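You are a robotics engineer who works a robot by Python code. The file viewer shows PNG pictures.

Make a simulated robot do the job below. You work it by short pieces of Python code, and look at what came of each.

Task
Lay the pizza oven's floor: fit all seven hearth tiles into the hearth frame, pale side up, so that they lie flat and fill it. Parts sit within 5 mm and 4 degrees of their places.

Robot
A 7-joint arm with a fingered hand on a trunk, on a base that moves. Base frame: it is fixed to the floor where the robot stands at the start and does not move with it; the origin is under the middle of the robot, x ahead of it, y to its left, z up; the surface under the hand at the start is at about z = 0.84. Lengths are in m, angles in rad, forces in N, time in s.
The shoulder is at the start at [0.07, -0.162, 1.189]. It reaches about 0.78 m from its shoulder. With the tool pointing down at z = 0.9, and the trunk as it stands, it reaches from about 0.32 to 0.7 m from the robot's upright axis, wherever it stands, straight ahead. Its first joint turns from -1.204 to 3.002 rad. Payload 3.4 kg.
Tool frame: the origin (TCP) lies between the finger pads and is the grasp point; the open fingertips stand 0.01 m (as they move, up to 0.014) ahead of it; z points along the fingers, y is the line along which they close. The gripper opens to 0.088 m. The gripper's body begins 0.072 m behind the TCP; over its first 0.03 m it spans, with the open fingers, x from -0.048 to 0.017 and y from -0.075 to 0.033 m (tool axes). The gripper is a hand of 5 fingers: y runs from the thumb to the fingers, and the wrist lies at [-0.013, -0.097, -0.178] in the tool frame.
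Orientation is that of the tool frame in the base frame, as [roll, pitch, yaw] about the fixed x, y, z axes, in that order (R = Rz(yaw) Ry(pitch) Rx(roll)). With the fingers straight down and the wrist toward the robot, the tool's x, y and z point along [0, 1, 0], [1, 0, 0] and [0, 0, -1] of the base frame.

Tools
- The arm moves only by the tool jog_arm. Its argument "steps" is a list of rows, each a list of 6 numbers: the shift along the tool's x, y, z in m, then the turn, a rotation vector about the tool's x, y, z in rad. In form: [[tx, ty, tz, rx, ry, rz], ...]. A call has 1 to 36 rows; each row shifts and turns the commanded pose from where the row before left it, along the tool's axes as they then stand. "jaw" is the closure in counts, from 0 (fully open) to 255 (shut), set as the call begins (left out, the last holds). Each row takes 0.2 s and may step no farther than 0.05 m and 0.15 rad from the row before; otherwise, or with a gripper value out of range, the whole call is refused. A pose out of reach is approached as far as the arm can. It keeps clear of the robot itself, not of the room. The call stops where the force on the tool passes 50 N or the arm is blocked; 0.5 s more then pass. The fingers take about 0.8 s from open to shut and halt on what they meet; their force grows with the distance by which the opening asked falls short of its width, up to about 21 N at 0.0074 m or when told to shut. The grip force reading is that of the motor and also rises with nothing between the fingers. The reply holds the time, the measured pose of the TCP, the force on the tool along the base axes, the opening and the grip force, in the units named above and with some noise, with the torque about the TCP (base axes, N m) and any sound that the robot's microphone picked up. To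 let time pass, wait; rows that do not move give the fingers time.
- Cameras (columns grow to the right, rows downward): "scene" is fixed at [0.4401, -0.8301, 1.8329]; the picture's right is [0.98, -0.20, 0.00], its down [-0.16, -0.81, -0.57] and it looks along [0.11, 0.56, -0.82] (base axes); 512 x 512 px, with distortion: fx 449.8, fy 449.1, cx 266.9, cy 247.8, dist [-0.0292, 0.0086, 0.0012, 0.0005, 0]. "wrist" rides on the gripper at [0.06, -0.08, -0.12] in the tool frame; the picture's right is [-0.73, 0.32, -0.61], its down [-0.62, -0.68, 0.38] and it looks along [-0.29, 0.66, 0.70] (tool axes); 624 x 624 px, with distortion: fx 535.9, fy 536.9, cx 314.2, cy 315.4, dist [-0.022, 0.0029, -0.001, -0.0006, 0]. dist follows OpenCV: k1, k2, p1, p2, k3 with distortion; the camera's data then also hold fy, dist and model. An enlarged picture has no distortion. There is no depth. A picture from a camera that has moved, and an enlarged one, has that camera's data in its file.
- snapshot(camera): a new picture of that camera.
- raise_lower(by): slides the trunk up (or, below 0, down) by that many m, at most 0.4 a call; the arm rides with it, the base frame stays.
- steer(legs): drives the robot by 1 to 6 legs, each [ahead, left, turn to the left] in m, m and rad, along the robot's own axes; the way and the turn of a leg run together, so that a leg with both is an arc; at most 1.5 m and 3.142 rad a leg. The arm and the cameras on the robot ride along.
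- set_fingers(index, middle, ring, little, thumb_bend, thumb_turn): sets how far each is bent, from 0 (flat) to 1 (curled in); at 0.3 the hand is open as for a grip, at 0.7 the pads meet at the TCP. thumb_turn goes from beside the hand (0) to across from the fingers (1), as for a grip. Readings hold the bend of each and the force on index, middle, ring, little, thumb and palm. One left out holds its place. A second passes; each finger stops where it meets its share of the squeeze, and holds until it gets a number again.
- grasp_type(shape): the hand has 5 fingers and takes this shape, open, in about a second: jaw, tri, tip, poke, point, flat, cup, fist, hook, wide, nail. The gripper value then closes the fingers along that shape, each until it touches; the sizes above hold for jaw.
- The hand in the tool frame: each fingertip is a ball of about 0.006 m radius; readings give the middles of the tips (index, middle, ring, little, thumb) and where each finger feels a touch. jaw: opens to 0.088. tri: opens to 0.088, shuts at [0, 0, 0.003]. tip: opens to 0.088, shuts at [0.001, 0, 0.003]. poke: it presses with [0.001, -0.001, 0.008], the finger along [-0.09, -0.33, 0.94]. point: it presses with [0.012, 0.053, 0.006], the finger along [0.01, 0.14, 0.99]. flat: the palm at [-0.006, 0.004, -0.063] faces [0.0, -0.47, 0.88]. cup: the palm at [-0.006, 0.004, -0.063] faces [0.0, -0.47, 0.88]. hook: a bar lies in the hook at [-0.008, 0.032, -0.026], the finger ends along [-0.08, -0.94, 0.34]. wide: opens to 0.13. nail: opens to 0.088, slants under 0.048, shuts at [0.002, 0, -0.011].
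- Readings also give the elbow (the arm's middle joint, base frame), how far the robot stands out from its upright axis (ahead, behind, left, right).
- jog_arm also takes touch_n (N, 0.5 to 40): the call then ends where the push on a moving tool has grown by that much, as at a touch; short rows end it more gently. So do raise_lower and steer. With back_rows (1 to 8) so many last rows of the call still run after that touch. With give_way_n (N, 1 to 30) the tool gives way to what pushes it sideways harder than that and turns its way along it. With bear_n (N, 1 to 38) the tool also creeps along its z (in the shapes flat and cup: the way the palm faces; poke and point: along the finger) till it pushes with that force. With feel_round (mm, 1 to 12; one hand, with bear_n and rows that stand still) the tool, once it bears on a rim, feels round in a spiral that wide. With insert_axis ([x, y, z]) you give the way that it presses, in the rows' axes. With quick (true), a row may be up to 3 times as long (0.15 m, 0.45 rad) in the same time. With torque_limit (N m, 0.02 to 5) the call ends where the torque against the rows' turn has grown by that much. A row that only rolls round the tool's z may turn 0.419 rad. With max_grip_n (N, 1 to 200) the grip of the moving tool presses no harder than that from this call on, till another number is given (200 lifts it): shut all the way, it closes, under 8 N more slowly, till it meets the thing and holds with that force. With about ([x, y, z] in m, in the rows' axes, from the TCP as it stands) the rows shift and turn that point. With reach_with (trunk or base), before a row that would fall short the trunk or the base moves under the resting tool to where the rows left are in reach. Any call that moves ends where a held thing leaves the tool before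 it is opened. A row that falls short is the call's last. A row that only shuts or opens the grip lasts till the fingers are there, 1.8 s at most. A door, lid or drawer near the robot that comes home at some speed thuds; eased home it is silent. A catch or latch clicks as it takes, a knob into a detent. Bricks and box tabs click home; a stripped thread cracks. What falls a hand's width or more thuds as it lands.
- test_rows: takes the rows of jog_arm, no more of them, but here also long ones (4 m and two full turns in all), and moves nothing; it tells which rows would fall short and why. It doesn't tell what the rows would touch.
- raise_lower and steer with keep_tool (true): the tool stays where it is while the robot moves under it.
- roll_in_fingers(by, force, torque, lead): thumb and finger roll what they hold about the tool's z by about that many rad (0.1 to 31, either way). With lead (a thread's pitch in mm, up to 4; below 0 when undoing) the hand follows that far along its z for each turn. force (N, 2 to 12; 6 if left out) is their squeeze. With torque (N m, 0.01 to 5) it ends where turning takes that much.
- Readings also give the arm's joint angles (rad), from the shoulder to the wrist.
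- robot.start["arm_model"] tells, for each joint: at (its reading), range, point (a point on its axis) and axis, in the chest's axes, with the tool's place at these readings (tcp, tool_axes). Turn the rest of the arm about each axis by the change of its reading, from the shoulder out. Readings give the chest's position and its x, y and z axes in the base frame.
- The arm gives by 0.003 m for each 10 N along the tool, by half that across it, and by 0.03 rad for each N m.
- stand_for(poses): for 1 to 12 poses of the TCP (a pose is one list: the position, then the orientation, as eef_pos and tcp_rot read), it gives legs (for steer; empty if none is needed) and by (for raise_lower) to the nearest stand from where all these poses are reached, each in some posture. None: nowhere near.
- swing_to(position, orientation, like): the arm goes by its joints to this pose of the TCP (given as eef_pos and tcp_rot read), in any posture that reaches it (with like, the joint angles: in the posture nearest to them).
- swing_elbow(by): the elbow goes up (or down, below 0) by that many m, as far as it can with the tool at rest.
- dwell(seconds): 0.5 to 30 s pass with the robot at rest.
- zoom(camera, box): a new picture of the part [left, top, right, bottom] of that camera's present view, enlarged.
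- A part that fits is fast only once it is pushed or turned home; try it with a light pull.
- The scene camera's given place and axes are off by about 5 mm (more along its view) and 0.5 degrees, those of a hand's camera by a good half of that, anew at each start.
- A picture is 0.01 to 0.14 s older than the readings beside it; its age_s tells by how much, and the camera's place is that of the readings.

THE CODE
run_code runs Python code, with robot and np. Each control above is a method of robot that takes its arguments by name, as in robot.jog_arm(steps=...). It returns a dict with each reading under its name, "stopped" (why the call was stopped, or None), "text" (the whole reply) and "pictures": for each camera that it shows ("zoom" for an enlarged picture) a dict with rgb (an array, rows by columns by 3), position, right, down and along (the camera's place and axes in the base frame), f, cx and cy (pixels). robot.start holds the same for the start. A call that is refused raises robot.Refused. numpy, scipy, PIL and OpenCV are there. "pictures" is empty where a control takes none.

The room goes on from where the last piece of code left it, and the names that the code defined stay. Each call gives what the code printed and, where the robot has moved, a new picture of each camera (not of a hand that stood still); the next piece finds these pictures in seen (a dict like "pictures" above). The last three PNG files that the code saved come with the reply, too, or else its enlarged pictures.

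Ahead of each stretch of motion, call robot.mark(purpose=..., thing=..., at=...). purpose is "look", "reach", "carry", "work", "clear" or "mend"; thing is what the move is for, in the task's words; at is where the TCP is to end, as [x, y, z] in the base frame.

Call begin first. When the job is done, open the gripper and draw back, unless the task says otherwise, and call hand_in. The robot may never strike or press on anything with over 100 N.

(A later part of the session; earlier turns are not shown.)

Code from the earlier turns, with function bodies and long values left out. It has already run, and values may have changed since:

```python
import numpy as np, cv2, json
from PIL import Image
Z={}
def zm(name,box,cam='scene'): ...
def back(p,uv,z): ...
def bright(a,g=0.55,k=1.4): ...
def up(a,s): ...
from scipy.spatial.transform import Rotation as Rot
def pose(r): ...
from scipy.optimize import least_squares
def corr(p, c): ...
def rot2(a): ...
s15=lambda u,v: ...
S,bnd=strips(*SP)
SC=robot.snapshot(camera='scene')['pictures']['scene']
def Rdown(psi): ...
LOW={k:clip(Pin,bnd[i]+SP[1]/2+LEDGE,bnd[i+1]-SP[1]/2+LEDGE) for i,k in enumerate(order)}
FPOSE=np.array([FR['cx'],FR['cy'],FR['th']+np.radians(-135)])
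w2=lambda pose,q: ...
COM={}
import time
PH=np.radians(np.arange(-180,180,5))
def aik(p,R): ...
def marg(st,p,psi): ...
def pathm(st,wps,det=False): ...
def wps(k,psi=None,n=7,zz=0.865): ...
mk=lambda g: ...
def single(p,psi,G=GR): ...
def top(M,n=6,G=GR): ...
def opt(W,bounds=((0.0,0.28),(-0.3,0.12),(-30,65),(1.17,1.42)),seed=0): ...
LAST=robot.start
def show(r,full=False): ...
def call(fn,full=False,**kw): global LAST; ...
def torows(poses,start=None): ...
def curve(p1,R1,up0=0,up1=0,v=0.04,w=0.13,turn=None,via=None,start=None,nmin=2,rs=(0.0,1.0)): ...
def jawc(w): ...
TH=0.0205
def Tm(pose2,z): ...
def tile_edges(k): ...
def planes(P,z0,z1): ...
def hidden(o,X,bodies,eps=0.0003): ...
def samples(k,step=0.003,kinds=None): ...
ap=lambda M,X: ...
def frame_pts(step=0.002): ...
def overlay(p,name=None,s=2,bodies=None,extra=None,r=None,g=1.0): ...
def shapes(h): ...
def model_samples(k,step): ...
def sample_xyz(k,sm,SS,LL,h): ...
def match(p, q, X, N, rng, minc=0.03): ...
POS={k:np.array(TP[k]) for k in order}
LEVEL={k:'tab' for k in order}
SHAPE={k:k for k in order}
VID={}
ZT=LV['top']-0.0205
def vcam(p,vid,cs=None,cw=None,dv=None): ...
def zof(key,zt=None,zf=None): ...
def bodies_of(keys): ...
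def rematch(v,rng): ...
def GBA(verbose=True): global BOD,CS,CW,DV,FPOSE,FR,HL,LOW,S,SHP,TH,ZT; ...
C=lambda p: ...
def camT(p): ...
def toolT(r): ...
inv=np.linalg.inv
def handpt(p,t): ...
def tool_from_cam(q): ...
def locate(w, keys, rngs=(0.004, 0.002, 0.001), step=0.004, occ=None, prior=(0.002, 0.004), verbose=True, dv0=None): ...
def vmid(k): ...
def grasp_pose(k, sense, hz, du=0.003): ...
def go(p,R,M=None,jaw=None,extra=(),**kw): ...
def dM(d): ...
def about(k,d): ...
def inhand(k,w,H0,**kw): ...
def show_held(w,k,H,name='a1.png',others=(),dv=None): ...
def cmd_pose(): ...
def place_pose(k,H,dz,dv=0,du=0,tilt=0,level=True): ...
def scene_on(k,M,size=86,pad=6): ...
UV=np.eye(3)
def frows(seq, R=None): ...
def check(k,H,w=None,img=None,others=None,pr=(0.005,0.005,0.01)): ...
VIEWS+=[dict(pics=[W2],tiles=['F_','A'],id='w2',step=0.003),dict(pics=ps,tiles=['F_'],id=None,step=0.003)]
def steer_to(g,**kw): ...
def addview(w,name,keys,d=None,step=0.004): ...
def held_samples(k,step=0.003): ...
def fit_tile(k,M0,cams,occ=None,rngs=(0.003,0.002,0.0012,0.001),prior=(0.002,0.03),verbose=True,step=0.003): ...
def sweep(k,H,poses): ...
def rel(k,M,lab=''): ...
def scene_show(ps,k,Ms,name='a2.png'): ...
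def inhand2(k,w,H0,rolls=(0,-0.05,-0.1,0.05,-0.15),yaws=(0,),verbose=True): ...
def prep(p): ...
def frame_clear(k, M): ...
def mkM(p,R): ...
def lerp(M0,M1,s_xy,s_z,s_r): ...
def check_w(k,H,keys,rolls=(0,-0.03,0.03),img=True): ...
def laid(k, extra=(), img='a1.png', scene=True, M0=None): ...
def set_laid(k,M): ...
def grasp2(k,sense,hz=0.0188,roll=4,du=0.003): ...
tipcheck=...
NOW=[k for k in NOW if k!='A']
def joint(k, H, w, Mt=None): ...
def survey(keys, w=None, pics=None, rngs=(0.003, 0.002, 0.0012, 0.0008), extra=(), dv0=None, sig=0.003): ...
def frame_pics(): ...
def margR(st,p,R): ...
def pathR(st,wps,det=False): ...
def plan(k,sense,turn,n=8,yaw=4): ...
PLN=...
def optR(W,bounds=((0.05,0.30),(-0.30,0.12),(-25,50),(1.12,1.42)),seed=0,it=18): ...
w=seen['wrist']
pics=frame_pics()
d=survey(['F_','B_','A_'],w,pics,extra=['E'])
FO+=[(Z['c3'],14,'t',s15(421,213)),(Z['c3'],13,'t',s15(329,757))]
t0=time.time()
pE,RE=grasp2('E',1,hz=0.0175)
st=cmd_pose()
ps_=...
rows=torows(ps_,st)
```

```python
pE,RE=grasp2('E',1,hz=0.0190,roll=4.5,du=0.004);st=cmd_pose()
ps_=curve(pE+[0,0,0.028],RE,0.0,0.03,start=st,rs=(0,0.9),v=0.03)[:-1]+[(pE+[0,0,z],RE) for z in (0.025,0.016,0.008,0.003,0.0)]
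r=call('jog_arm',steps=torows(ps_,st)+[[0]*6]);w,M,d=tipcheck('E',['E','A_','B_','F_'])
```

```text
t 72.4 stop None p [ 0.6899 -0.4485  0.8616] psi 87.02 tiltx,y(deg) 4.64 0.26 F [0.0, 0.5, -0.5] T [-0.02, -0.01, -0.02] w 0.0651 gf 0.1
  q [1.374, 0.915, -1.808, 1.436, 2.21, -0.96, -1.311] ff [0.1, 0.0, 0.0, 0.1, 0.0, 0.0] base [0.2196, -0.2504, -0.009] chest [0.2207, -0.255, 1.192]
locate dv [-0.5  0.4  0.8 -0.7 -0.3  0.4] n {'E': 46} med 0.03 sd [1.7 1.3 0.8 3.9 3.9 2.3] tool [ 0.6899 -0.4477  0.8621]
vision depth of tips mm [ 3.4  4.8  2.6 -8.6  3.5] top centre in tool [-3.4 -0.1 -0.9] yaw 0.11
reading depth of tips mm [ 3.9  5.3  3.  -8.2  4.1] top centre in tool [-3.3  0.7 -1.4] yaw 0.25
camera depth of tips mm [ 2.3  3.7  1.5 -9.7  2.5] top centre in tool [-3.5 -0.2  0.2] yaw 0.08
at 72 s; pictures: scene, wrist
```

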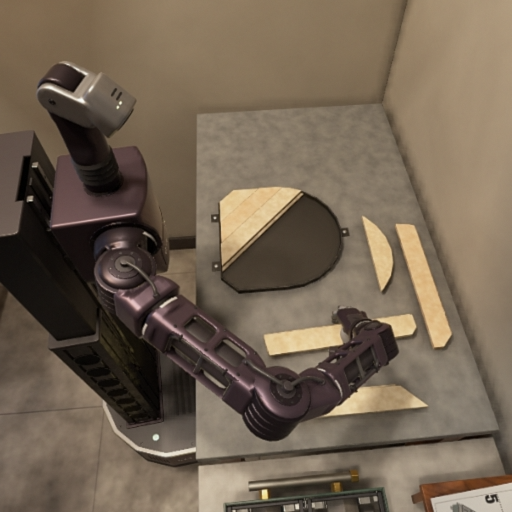

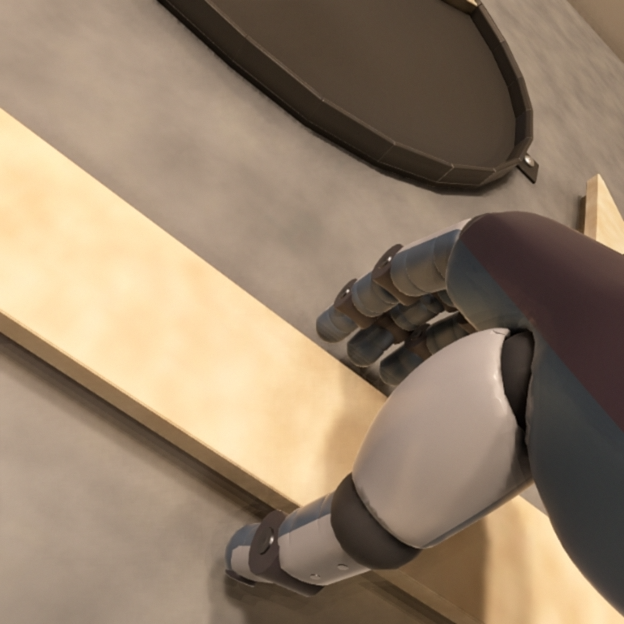

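```python
r=call('set_fingers',index=0.62,middle=0.62,ring=0.62,thumb_bend=0.62);print(r['fingertips'],r['touch'])
w,M,d=tipcheck('E',['E','C']);H=inv(M)@Tm(POS['E'],ZT)
ff=r['finger forces'];tp=np.array(r['fingertips'])
if ff[4]>11 and min(ff[:3])>2 and tp[:3,1].max()<0.0315:
    robot.mark(purpose='carry',thing='fourth hearth tile',at=[0.593,-0.131,0.872])
    r=call('jog_arm',steps=frows([(0,0,z) for z in (2,4,8,11,10,5)]));print(r['fingertips'],r['touch'])
    NOW=[k for k in NOW if k!='E']
    w=robot.snapshot(camera='wrist')['pictures']['wrist'];H=inhand2('E',w,H,rolls=(0,-0.03,0.03),yaws=(0,-0.04,-0.08))
    Ms,ps=joint('E',H,w);print(ap(inv(toolT(LAST))@Ms,np.r_[COM['E'][0],vmid('E'),TH]),(inv(toolT(LAST))@Ms)[:3,0]);show_held(w,'E',H,others=NOW);scene_show(ps,'E',Ms)
```

```text
t 73.5 stop None p [ 0.6891 -0.4481  0.8637] psi 87.59 tiltx,y(deg) 4.46 0.32 F [-0.5, 1.3, 3.7] T [0.04, -0.06, 0.23] w 0.0419 gf 15.8
  q [1.374, 0.915, -1.805, 1.435, 2.213, -0.963, -1.316] ff [5.9, 7.2, 4.5, 0.1, 14.7, 0.1] base [0.2196, -0.2504, -0.009] chest [0.2197, -0.2538, 1.1923]
[[0.0061, 0.0282, 0.0044], [-0.01, 0.029, 0.0058], [-0.0253, 0.0282, 0.0009], [-0.0358, 0.0404, -0.0121], [0.0023, -0.0282, 0.0048]] [[0.0054, 0.0251, 0.0048], [-0.0123, 0.0262, 0.0077], [-0.0252, 0.025, 0.0019], None, [0.0021, -0.0248, 0.0055]]
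locate dv [ 1.4 -0.2  1.6 -1.1  1.  -0.4] n {'E': 49, 'C': 24} med 0.07 sd [1.  1.  0.8 3.2 2.2 1.9] tool [ 0.6902 -0.4471  0.8639]
vision depth of tips mm [  2.6   5.3   1.6 -10.6   3.7] top centre in tool [-3.3 -0.7  0.9] yaw -0.14
reading depth of tips mm [  2.8   5.4   1.8 -10.5   3.8] top centre in tool [-4.3  0.3  0.6] yaw -0.32
camera depth of tips mm [  2.4   5.    1.3 -10.9   3.4] top centre in tool [-4.9  0.8  1. ] yaw -0.18
t 75.2 stop stopped in row 6: the held thing left the tool; the commanded pose is now the measured one p [ 0.6901 -0.4471  0.8958] psi 87.15 tiltx,y(deg) 4.64 0.15 F [-0.9, 1.6, -0.7] T [-0.01, -0.02, 0.03] w 0.0072 gf 0.1
  q [1.457, 0.942, -1.817, 1.496, 2.21, -0.995, -1.246] ff [0.0, 0.1, 0.0, 0.1, 0.1, 0.1] base [0.2196, -0.2504, -0.009] chest [0.221, -0.2544, 1.192]
Traceback (most recent call last):
  File "code70", line 7, in <module>
    r=call('jog_arm',steps=frows([(0,0,z) for z in (2,4,8,11,10,5)]));print(r['fingertips'],r['touch'])
                                                                                            ~^^^^^^^^^
KeyError: 'touch'
at 75 s; pictures: scene, wrist
```

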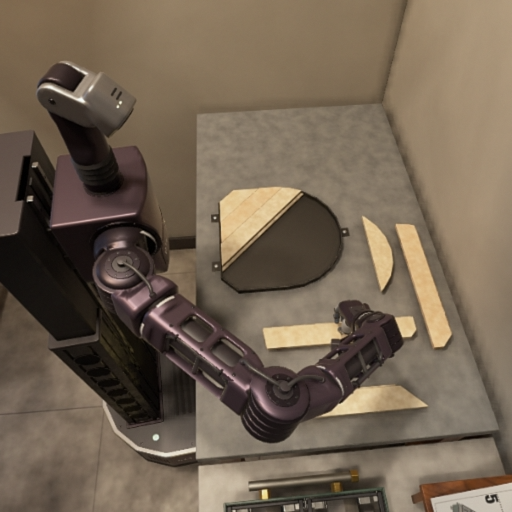

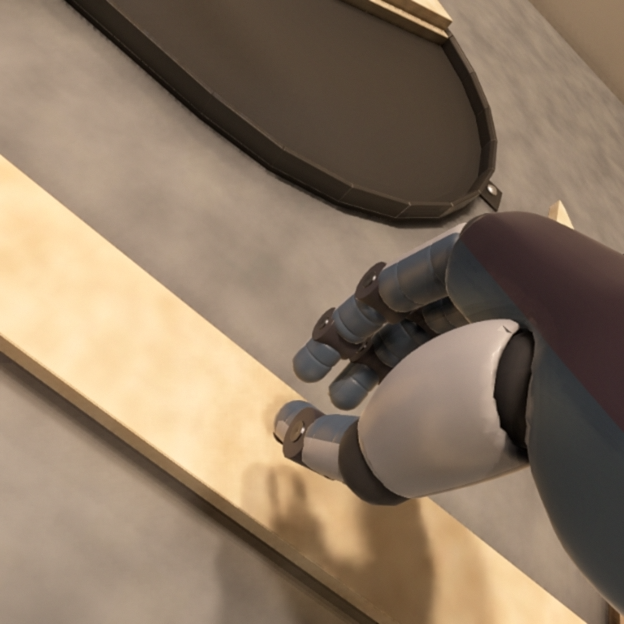

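```python
print(LAST['text'][:600])
w=seen['wrist'];POS['E0']=POS['E'].copy();LEVEL['E0']='tab';SHAPE['E0']='E'
for v in VIEWS:
    v['tiles']=[{'E':'E0'}.get(x,x) for x in v['tiles']];v['m']=[(m[0],{'E':'E0'}.get(m[1],m[1]))+m[2:] for m in v['m']]
pe=scene_on('E',Tm(POS['E'],ZT),pad=12)
Image.fromarray(np.hstack([p_['rgb'] for p_ in pe[:3]])).save('a1.png');print(len(pe))
a=back(C(SC),np.array([[264,329.],[267,349.]]),ZT+TH);print(a, w2(POS['E'],S['E']))
robot.mark(purpose='mend',thing='fourth hearth tile',at=[0.69,-0.445,0.861])
r=call('grasp_type',shape='tri');print(r['fingertips'],r['bend'])
```

```text
time_s: 75.2
eef_pos: [0.6901, -0.4471, 0.8958]
tcp_rot: [3.139, -0.081, 3.092]
wrist_force: [-0.9, 1.6, -0.7]
ft_torque: [-0.01, -0.02, 0.03]
grip_width: 0.0072
grip_force: 0.1
shape: fingers
bend: [0.58, 0.56, 0.57, 0.41, 0.73, 1.0]
finger forces: [0.0, 0.1, 0.0, 0.1, 0.1, 0.1]
fingertips: [[0.0059, 0.0189, 0.0042], [-0.0101, 0.0199, 0.0049], [-0.0235, 0.021, 0.0001], [-0.0358, 0.0404, -0.0121], [0.0044, -0.0023, 0.0016]]
joint angles: [1.457, 0.942, -1.817, 1.496, 2.21, -0.995, -1.246]
elbow: [0.4902, -0.6511, 1.1601]
joints allow a turn about the tool's z of: [0.698, -0.873]
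trunk travel l
3
[[ 0.5202 -0.3993  0.8627]
 [ 0.5175 -0.4489  0.8627]] [[ 0.5205 -0.4643]
 [ 0.5193 -0.461 ]
 [ 0.5159 -0.4195]
 [ 0.5167 -0.415 ]
 [ 0.8724 -0.432 ]
 [ 0.8709 -0.4645]
 [ 0.8537 -0.4802]]
t 76.1 stop None p [ 0.6899 -0.4471  0.8956] psi 87.15 tiltx,y(deg) 4.64 0.15 F [0.2, -0.5, 0.0] T [-0.02, 0.0, -0.01] w 0.0805 gf 0.0
  q [1.456, 0.942, -1.817, 1.496, 2.21, -0.995, -1.248] ff [0.0, 0.1, 0.0, 0.0, 0.1, 0.0] base [0.2196, -0.2504, -0.009] chest [0.221, -0.2544, 1.192]
[[0.007, 0.0461, 0.0038], [-0.0076, 0.0492, 0.0034], [-0.0212, -0.0069, -0.0419], [-0.0308, -0.0076, -0.046], [-0.0003, -0.0481, 0.0025]] [0.32, 0.31, 0.92, 0.92, 0.35, 0.98]
at 76 s; pictures: scene, wrist, a1.png
```

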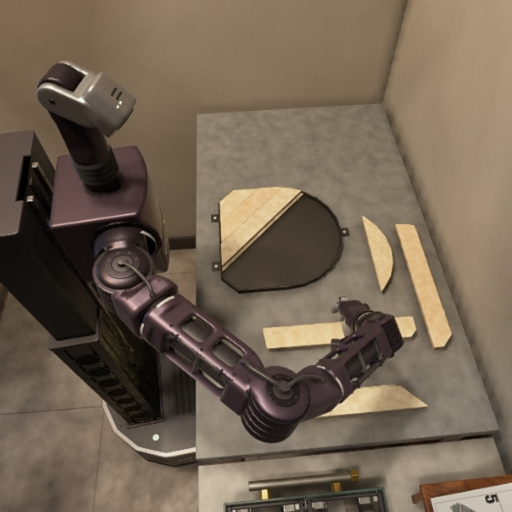

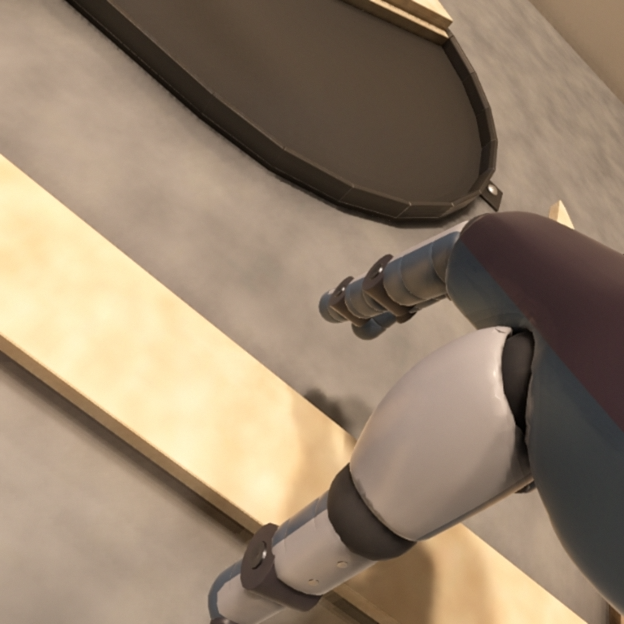

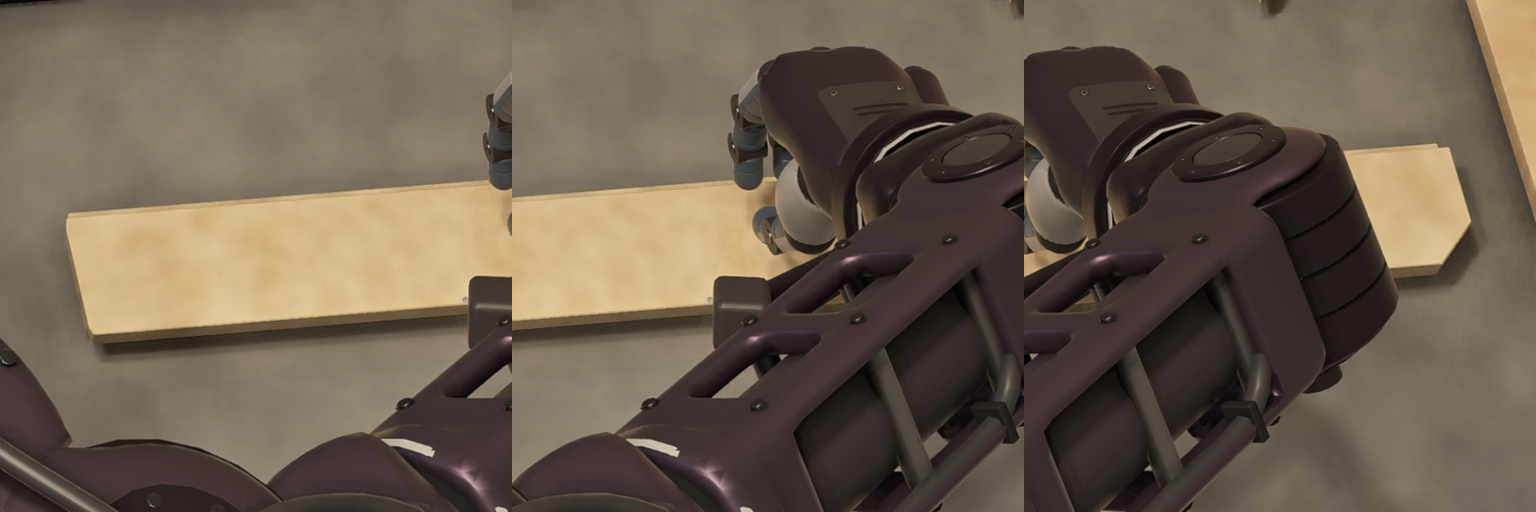

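```python
Q=np.array([back(C(pe[0]),np.array([68,218.]),ZT+TH),back(C(pe[2]),np.array([425,148.]),ZT+TH),back(C(pe[2]),np.array([447,222.]),ZT+TH),back(C(pe[2]),np.array([414,264.]),ZT+TH)])[:,:2]
L_=S['E'][[3,4,5,6]];s=least_squares(lambda x:(w2(x,L_)-Q).ravel(),POS['E']);POS['E']=s.x;print(s.x,np.round(s.fun*1000,1),POS['E0'])
w=seen['wrist'];d=survey(['E'],w,pe,extra=['A_','C'],rngs=(0.002,0.0012,0.0008));print(POS['E'],np.degrees(POS['E'][2]))
BOD=bodies_of(NOW);overlay(pe[0],'a1.png')
M=tool_from_cam(corr(w,CW+d));print(M[:3,3],LAST['eef_pos'],cmd_pose()[0])
```

```text
[ 0.6751 -0.4204 -0.1132] [-0.9  0.3  0.1  0.4 -0.1 -0.1  1.  -0.5] [ 0.6751 -0.4271 -0.0476]
dv [ 0.2 -0.6  0.9  0.6  0.5  2.1] med 0.08 {'E': 333, 'A_': 38, 'C': 7}
laid E pivot du,dv,dz mm [ 93.2 253.5   0. ] tilt -0.00 roll(+u end up) 0.00 yaw 134.90
[ 0.6753 -0.4204 -0.1124] -6.439015234895299
[ 0.6895 -0.4464  0.896 ] [0.6899, -0.4471, 0.8956] [ 0.6895 -0.4475  0.8987]
at 76 s; pictures: scene, wrist, a1.png
```

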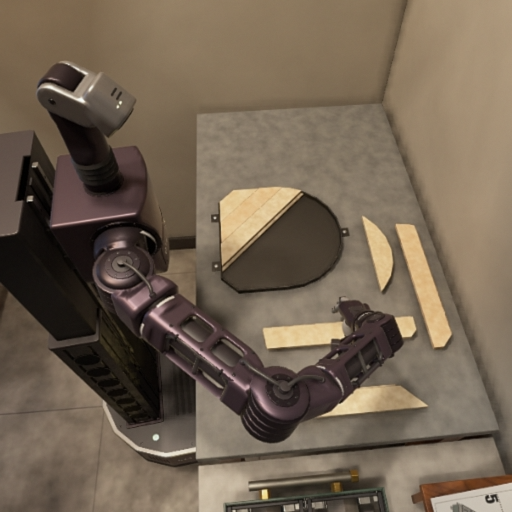

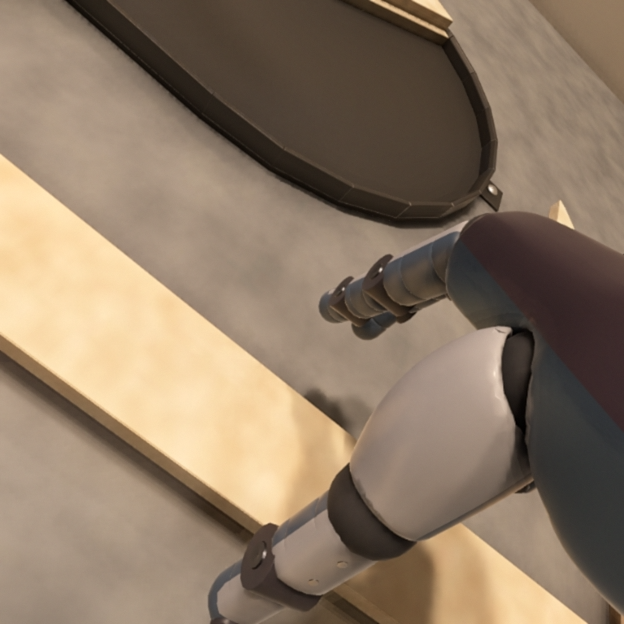

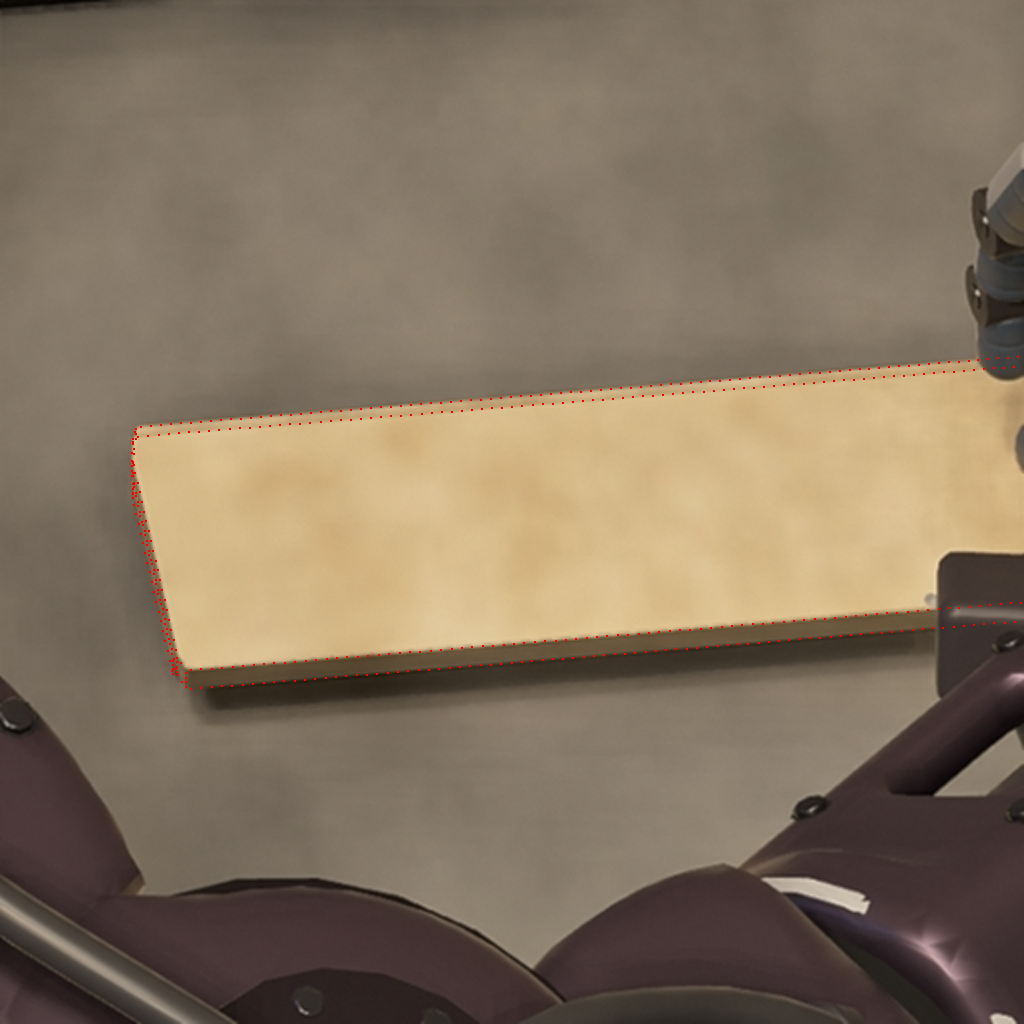

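```python
def grasp3(k,sense=1,hz=0.018,roll=1.3,pitch=-1.4,du=0.0):
    p,R=grasp_pose(k,sense,hz,du);return p,R@Rot.from_rotvec([np.radians(pitch),np.radians(roll),0]).as_matrix()
pE,RE=grasp3('E');st=(np.array([0.6897,-0.447,0.8958]),pose(LAST)[1])
pl=[lerp(mkM(*st),mkM(pE,RE),a,b,a) for a,b in((0.3,0.05),(0.7,0.2),(0.95,0.42),(1,0.66),(1,0.85),(1,0.96),(1,1),(1,1))]
r=call('jog_arm',steps=torows(pl,st),jaw=jawc(0.065));print(r['fingertips']);w,M,d=tipcheck('E',['E','C','A_'])
```

```text
t 78.5 stop None p [ 0.6928 -0.4424  0.8624] psi 83.57 tiltx,y(deg) 1.43 1.35 F [-1.1, 0.4, 0.3] T [0.0, 0.0, -0.01] w 0.0672 gf 5.1
  q [1.361, 0.949, -1.805, 1.506, 2.173, -0.843, -1.262] ff [0.0, 0.1, 0.0, 0.1, 0.0, 0.1] base [0.2196, -0.2504, -0.009] chest [0.221, -0.2544, 1.192]
[[0.0074, 0.0431, 0.0029], [-0.0072, 0.038, 0.003], [-0.0211, -0.0061, -0.047], [-0.0293, -0.0067, -0.0518], [-0.0003, -0.0387, 0.0031]]
locate dv [ 0.7 -0.2  0.7  0.3  1.8  0.8] n {'E': 50, 'C': 30} med 0.03 sd [0.9 0.9 0.7 3.  2.1 1.7] tool [ 0.6939 -0.4424  0.8613]
vision depth of tips mm [  3.2   3.7 -45.  -49.6   5.4] top centre in tool [ 1.7 -0.2 -1.4] yaw 0.11
reading depth of tips mm [  2.    2.6 -46.  -50.5   4.4] top centre in tool [ 0.6 -0.1 -0.3] yaw -0.01
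camera depth of tips mm [  3.4   4.  -44.8 -49.4   5.5] top centre in tool [ 0.9  0.7 -1.6] yaw 0.05
at 79 s; pictures: scene, wrist
```

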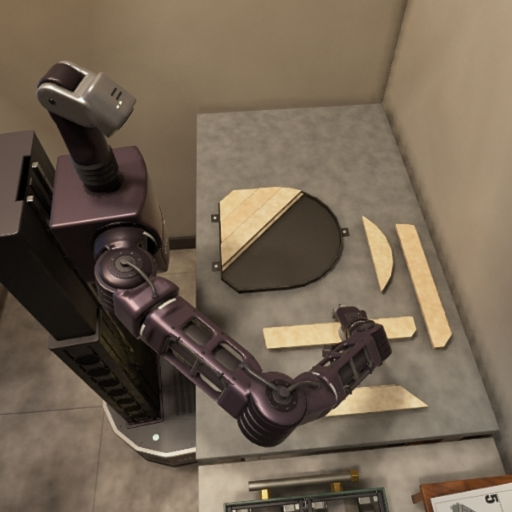

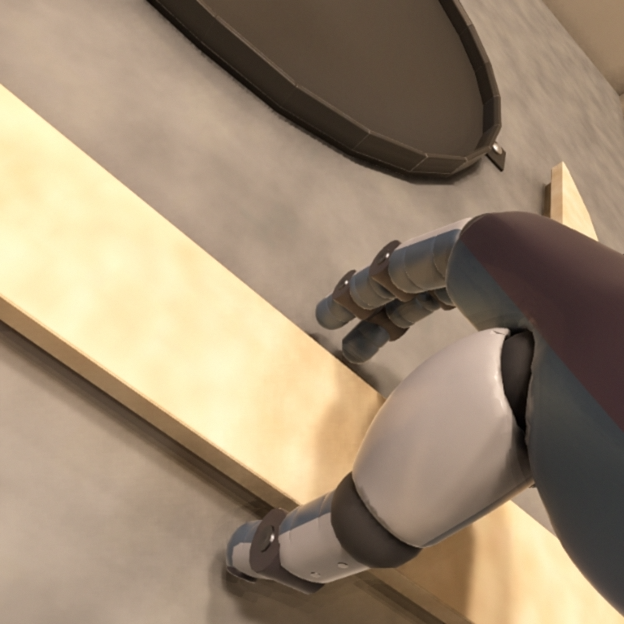

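```python
r=call('jog_arm',full=True,steps=[[0.001,0,0.0013,0,0,0]]+[[0]*6]*5,jaw=jawc(0.030))
w,M,d=tipcheck('E',['E','C','A_'])
```

```text
t 80.2 stop None p [ 0.6914 -0.4432  0.8596] psi 83.57 tiltx,y(deg) 1.43 1.35 F [2.4, 1.0, 1.8] T [0.04, -0.02, 0.03] w 0.04 gf 21.0
  q [1.358, 0.951, -1.803, 1.508, 2.173, -0.841, -1.265] ff [10.3, 12.6, 0.1, 0.0, 20.2, 0.0] base [0.2196, -0.2504, -0.009] chest [0.2211, -0.2539, 1.192]
time_s: 80.2
eef_pos: [0.6914, -0.4432, 0.8596]
tcp_rot: [3.118, -0.025, 3.03]
wrist_force: [2.4, 1.0, 1.8]
mean force: [1.71, 1.53, 1.65]
ft_torque: [0.04, -0.02, 0.03]
grip_width: 0.04
grip_force: 21.0
shape: tri
bend: [0.49, 0.5, 1.0, 1.0, 0.55, 1.0]
finger forces: [10.3, 12.6, 0.1, 0.0, 20.2, 0.0]
fingertips: [[0.0065, 0.0289, 0.0033], [-0.0075, 0.0286, 0.0033], [-0.0211, -0.006, -0.0532], [-0.0311, -0.0057, -0.057], [-0.0004, -0.0268, 0.0032]]
touch: [[0.007, 0.0251, 0.003], [-0.008, 0.0264, 0.0036], -, -, [0.0, -0.0239, 0.0025]]
joint angles: [1.358, 0.951, -1.803, 1.508, 2.173, -0.841, -1.265]
elbow: [0.481, -0.6527, 1.1424]
joints allow a turn about the tool's z of: [0.524, -1.222]
trunk travel left (down, up): [-0.679, 0.261]
robot x, y, heading: [0.2196, -0.2504, -0.009]
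stands out: [0.53, 0.261, 0.261, 0.467]
chest position: [0.2211, -0.2539, 1.192]
chest axes: [[1.0, -0.0079, -0.0009], [0.0079, 1.0, 0.0016], [0.0009, -0.0016, 1.0]]
locate dv [ 0.2  0.8  0.7 -0.8  0.5  0.5] n {'E': 49, 'C': 31} med 0.04 sd [0.9 0.9 0.7 3.1 2.  1.8] tool [ 0.6934 -0.4424  0.8603]
vision depth of tips mm [  5.    5.3 -50.1 -53.7   6.3] top centre in tool [ 1.2 -0.1 -2.4] yaw 0.07
reading depth of tips mm [  5.6   6.  -49.4 -52.9   7. ] top centre in tool [-0.7  0.9 -3.1] yaw -0.01
camera depth of tips mm [  4.3   4.6 -50.8 -54.4   5.6] top centre in tool [ 0.3 -0.2 -1.8] yaw 0.01
at 80 s; pictures: scene, wrist
```

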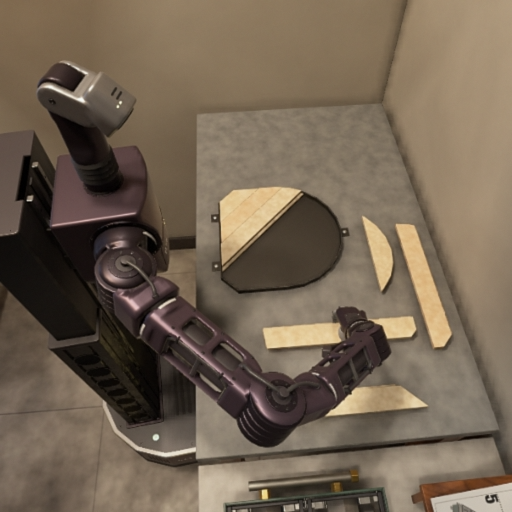

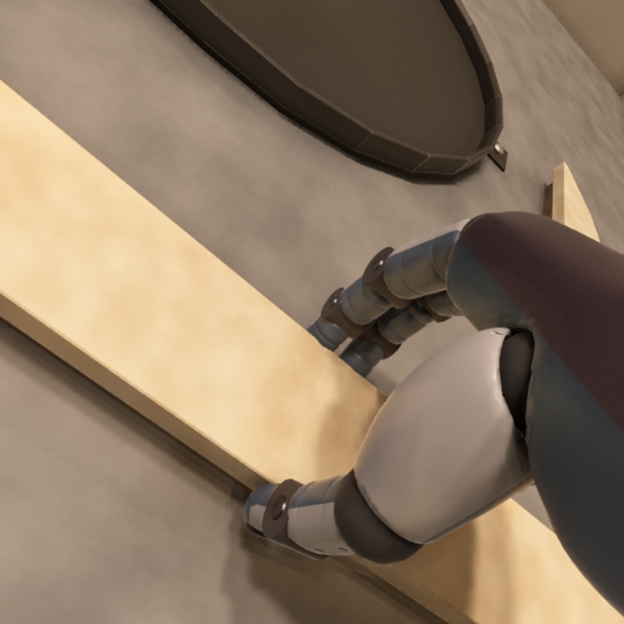

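```python
H=inv(M)@Tm(POS['E'],ZT)
robot.mark(purpose='carry',thing='fourth hearth tile',at=[0.593,-0.131,0.872])
r=call('jog_arm',steps=frows([(0,0,z) for z in (1.5,2.5,4,5,4,2)]));print(r['fingertips'],r.get('touch'))
NOW=[k for k in NOW if k!='E']
w=robot.snapshot(camera='wrist')['pictures']['wrist'];H=inhand2('E',w,H,rolls=(0,-0.03,0.03),yaws=(0,))
Ms,ps=joint('E',H,w);print(ap(inv(toolT(LAST))@Ms,np.r_[COM['E'][0],vmid('E'),TH]),(inv(toolT(LAST))@Ms)[:3,0],'world u axis',Ms[:3,0]);show_held(w,'E',H,others=NOW);scene_show(ps[::2],'E',Ms)
```

```text
t 81.7 stop None p [ 0.6916 -0.443   0.8784] psi 83.52 tiltx,y(deg) 1.20 1.18 F [0.1, -0.4, -8.2] T [-0.07, 0.02, -0.01] w 0.0388 gf 20.7
  q [1.398, 0.972, -1.798, 1.555, 2.15, -0.862, -1.211] ff [9.2, 11.1, 0.1, 0.1, 20.2, 0.0] base [0.2196, -0.2504, -0.009] chest [0.2222, -0.255, 1.1929]
[[0.0066, 0.028, 0.0036], [-0.0076, 0.028, 0.0027], [-0.0209, -0.0055, -0.0552], [-0.0316, -0.0045, -0.0592], [0.0012, -0.0288, 0.0035]] [[0.0068, 0.0258, 0.0033], [-0.008, 0.0247, 0.0025], None, None, [0.0012, -0.0253, 0.0038]]
score 91  top centre in tool [ 1.2 -0.6 -1.5] u axis [-0.9996 -0.0212 -0.0195] normal [ 0.0191  0.0176 -0.9997]
fit E n [220, 116, 103] med 0.14 d [-0.1  1.8 -1. ] [-0.26  0.07 -0.03]
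[ 0.0012  0.0012 -0.0005] [-0.9996 -0.0217 -0.0184] world u axis [ 0.9909 -0.1343 -0.0031]
at 82 s; pictures: scene, wrist, a1.png, a2.png
```

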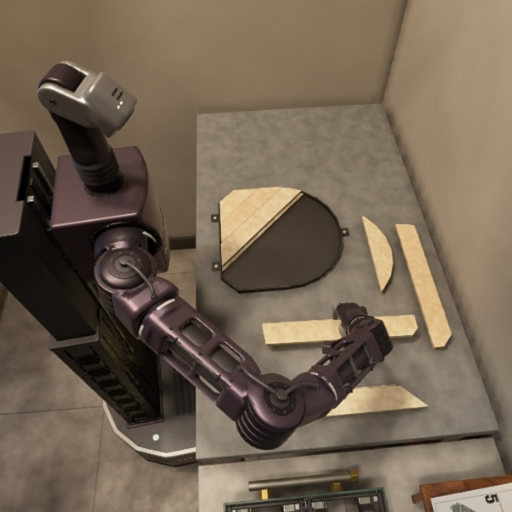

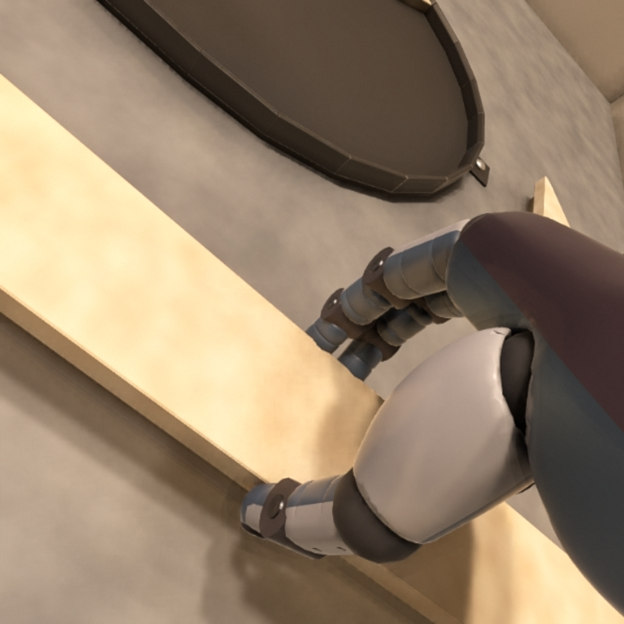

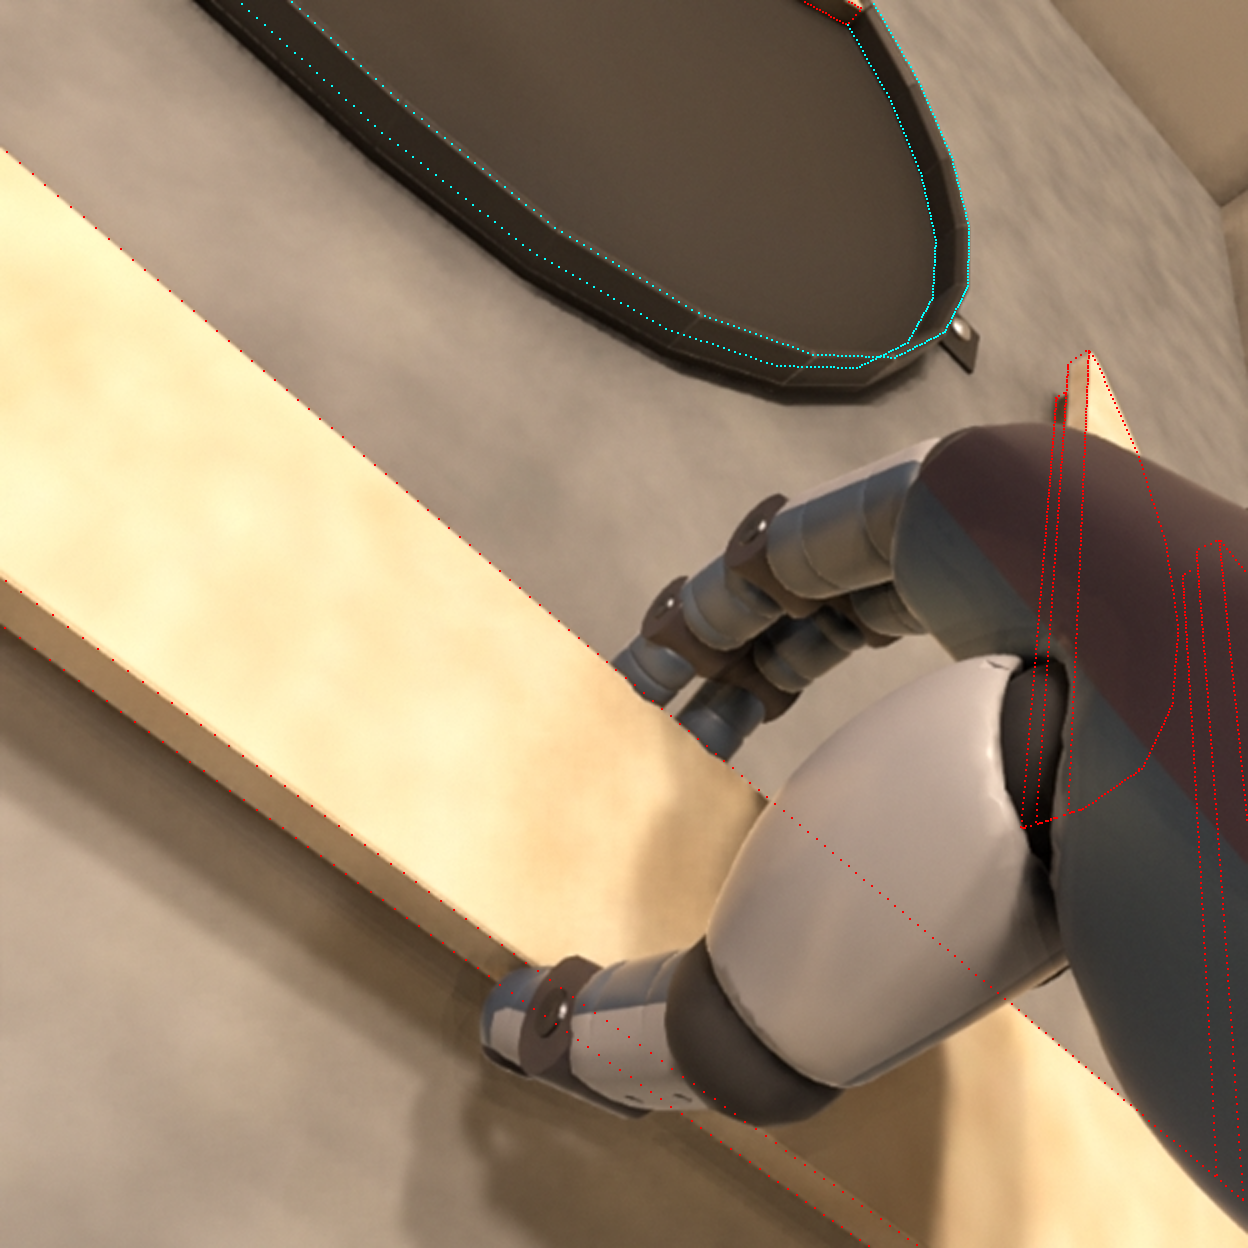

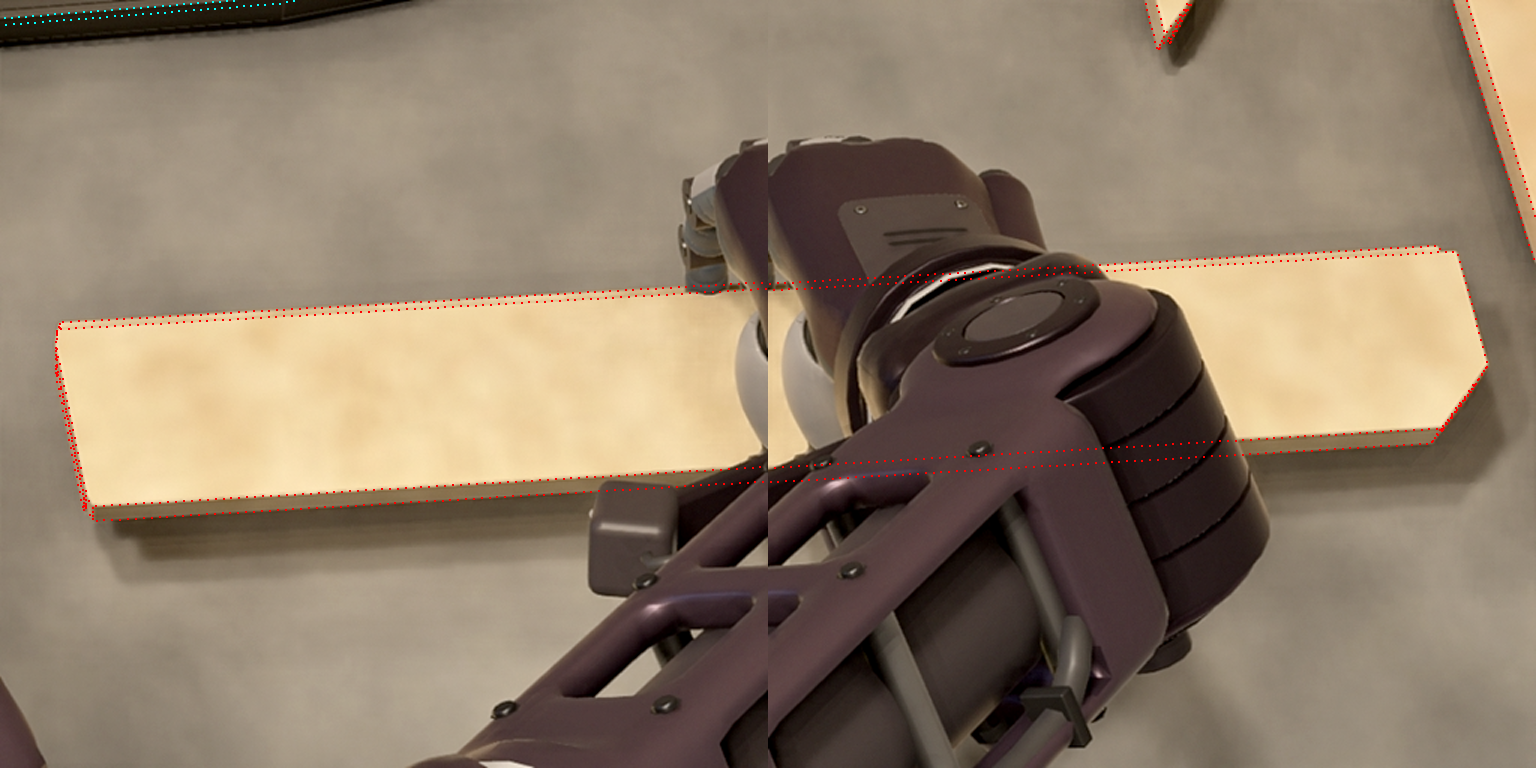

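```python
p,R=place_pose('E',H,0.021,0.0005,tilt=np.radians(11));p2,R2=place_pose('E',H,-0.002,0.0005,tilt=np.radians(11))
st=cmd_pose();print(st[0]);ps_=[(st[0]+[0,0,0.004],st[1]),(st[0]+[0,0,0.012],st[1])]
ps_+=curve(p,R,0.045,0.04,v=0.025,w=0.105,start=ps_[-1],rs=(0.06,0.95),turn=np.radians(-134))[1:];sweep('E',H,ps_)
rows=torows(ps_,st);t=robot.test_rows(steps=rows+torows([(p2,R2)],(p,R)))['text'];print(len(rows),t)
stn=(*LAST['chest position'][:2],0.008,LAST['chest position'][2]);m,Q=margR(stn,p2,R2);print(m.max(),Q[m.argmax()],np.degrees(PH[m>0]))
```

```text
[ 0.6908 -0.4428  0.879 ]
wall [122 122 128 133 140 147 157 168 180 194 209 226 244 262 282 303 324 346 352 340 329 318 309 300 293 287 286 287] 
height [21 29 45 50 53 55 56 57 58 59 59 59 59 59 59 58 58 57 56 55 53 52 50 47 44 39 31 25] north 396
28 every row is in reach
fingertips at the last pose, as now bent (base frame): [[0.617, -0.151, 0.862], [0.605, -0.161, 0.861], [0.579, -0.153, 0.924], [0.572, -0.16, 0.927], [0.577, -0.113, 0.871]]
0.07356677347349239 [ 1.7239 -0.2976 -2.1918  1.6826  1.4855 -1.3402  2.8728] [45. 50. 55. 60.]
at 82 s; pictures: scene, wrist
```

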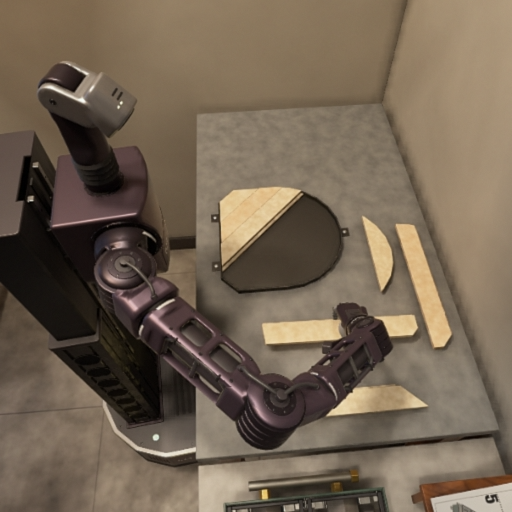

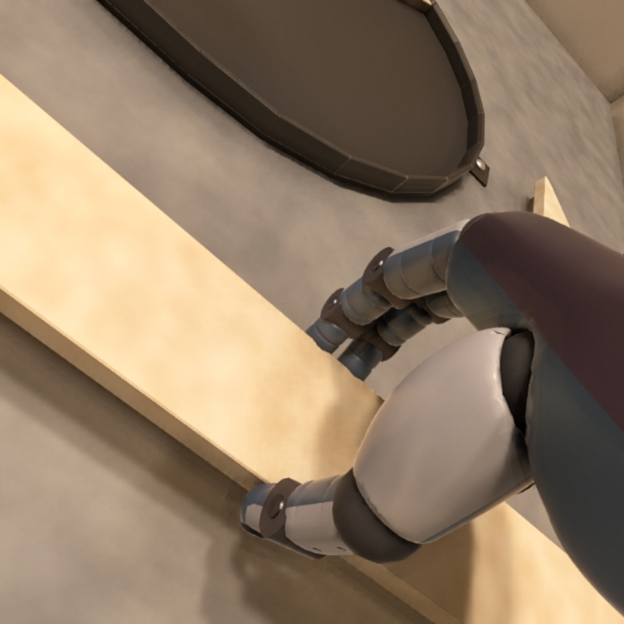

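```python
full=rows+torows([(p2,R2)],(p,R))
for ex in ([(0,0,0,0,0,-2)],[(0,-10,0,0,0,0)],[(0,0,0,-2,0,0)]): print(robot.test_rows(steps=full+frows(ex,R2))['text'].split('\n')[0])
robot.mark(purpose='carry',thing='fourth hearth tile',at=[float(x) for x in p2])
r=call('jog_arm',steps=rows);print(r.get('touch'),p,r['text'][:80])
H,Ml,w=check_w('E',H,['A_','G','C']);Ms,ps=joint('E',H,w);rel('E',Ms,'scene  ');scene_show(ps,'E',Ms)
```

```text
every row is in reach
every row is in reach
every row is in reach
t 87.8 stop None p [ 0.594  -0.1337  0.8915] psi -50.09 tiltx,y(deg) 1.78 -10.12 F [-0.2, -0.6, -8.3] T [-0.01, -0.01, 0.01] w 0.0385 gf 21.3
  q [1.738, -0.264, -2.11, 1.71, 1.477, -1.41, 2.852] ff [9.6, 11.5, 0.1, 0.0, 19.8, 0.0] base [0.2196, -0.2504, -0.009] chest [0.2219, -0.2528, 1.1949]
[[0.007, 0.0254, 0.0036], [-0.0078, 0.0255, 0.0035], None, None, [-0.0001, -0.0245, 0.0028]] [ 0.5928 -0.1349  0.8917] time_s: 87.8
eef_pos: [0.594, -0.1337, 0.8915]
tcp_rot: [-2.964, -0.031, 0.691]

score 93  top centre in tool [ 1.2 -0.5 -0.8] u axis [-0.9999  0.0011 -0.0135] normal [ 0.0136  0.0181 -0.9997]
reading E pivot du,dv,dz mm [-2.7  0.1 20. ] tilt 11.21 roll(+u end up) -1.02 yaw 1.13
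camera  E pivot du,dv,dz mm [-1.4  2.5 21.2] tilt 11.23 roll(+u end up) -1.03 yaw 1.22
locate dv [-0.4  0.6 -0.2 -1.  -0.7 -0. ] n {'A_': 27} med 0.06 sd [1.1 0.9 1.  3.  3.1 2.4] tool [ 0.5938 -0.1358  0.8925]
located E pivot du,dv,dz mm [-1.3  1.6 20.9] tilt 11.30 roll(+u end up) -1.04 yaw 1.20
fit E n [77, 135, 77, 92] med 0.13 d [ 2.4  0.7 -0.9] [-0.43 -0.    0.14]
scene   E pivot du,dv,dz mm [-0.4  0.5 18.7] tilt 11.64 roll(+u end up) -1.05 yaw 1.27
at 88 s; pictures: scene, wrist, a1.png, a2.png
```

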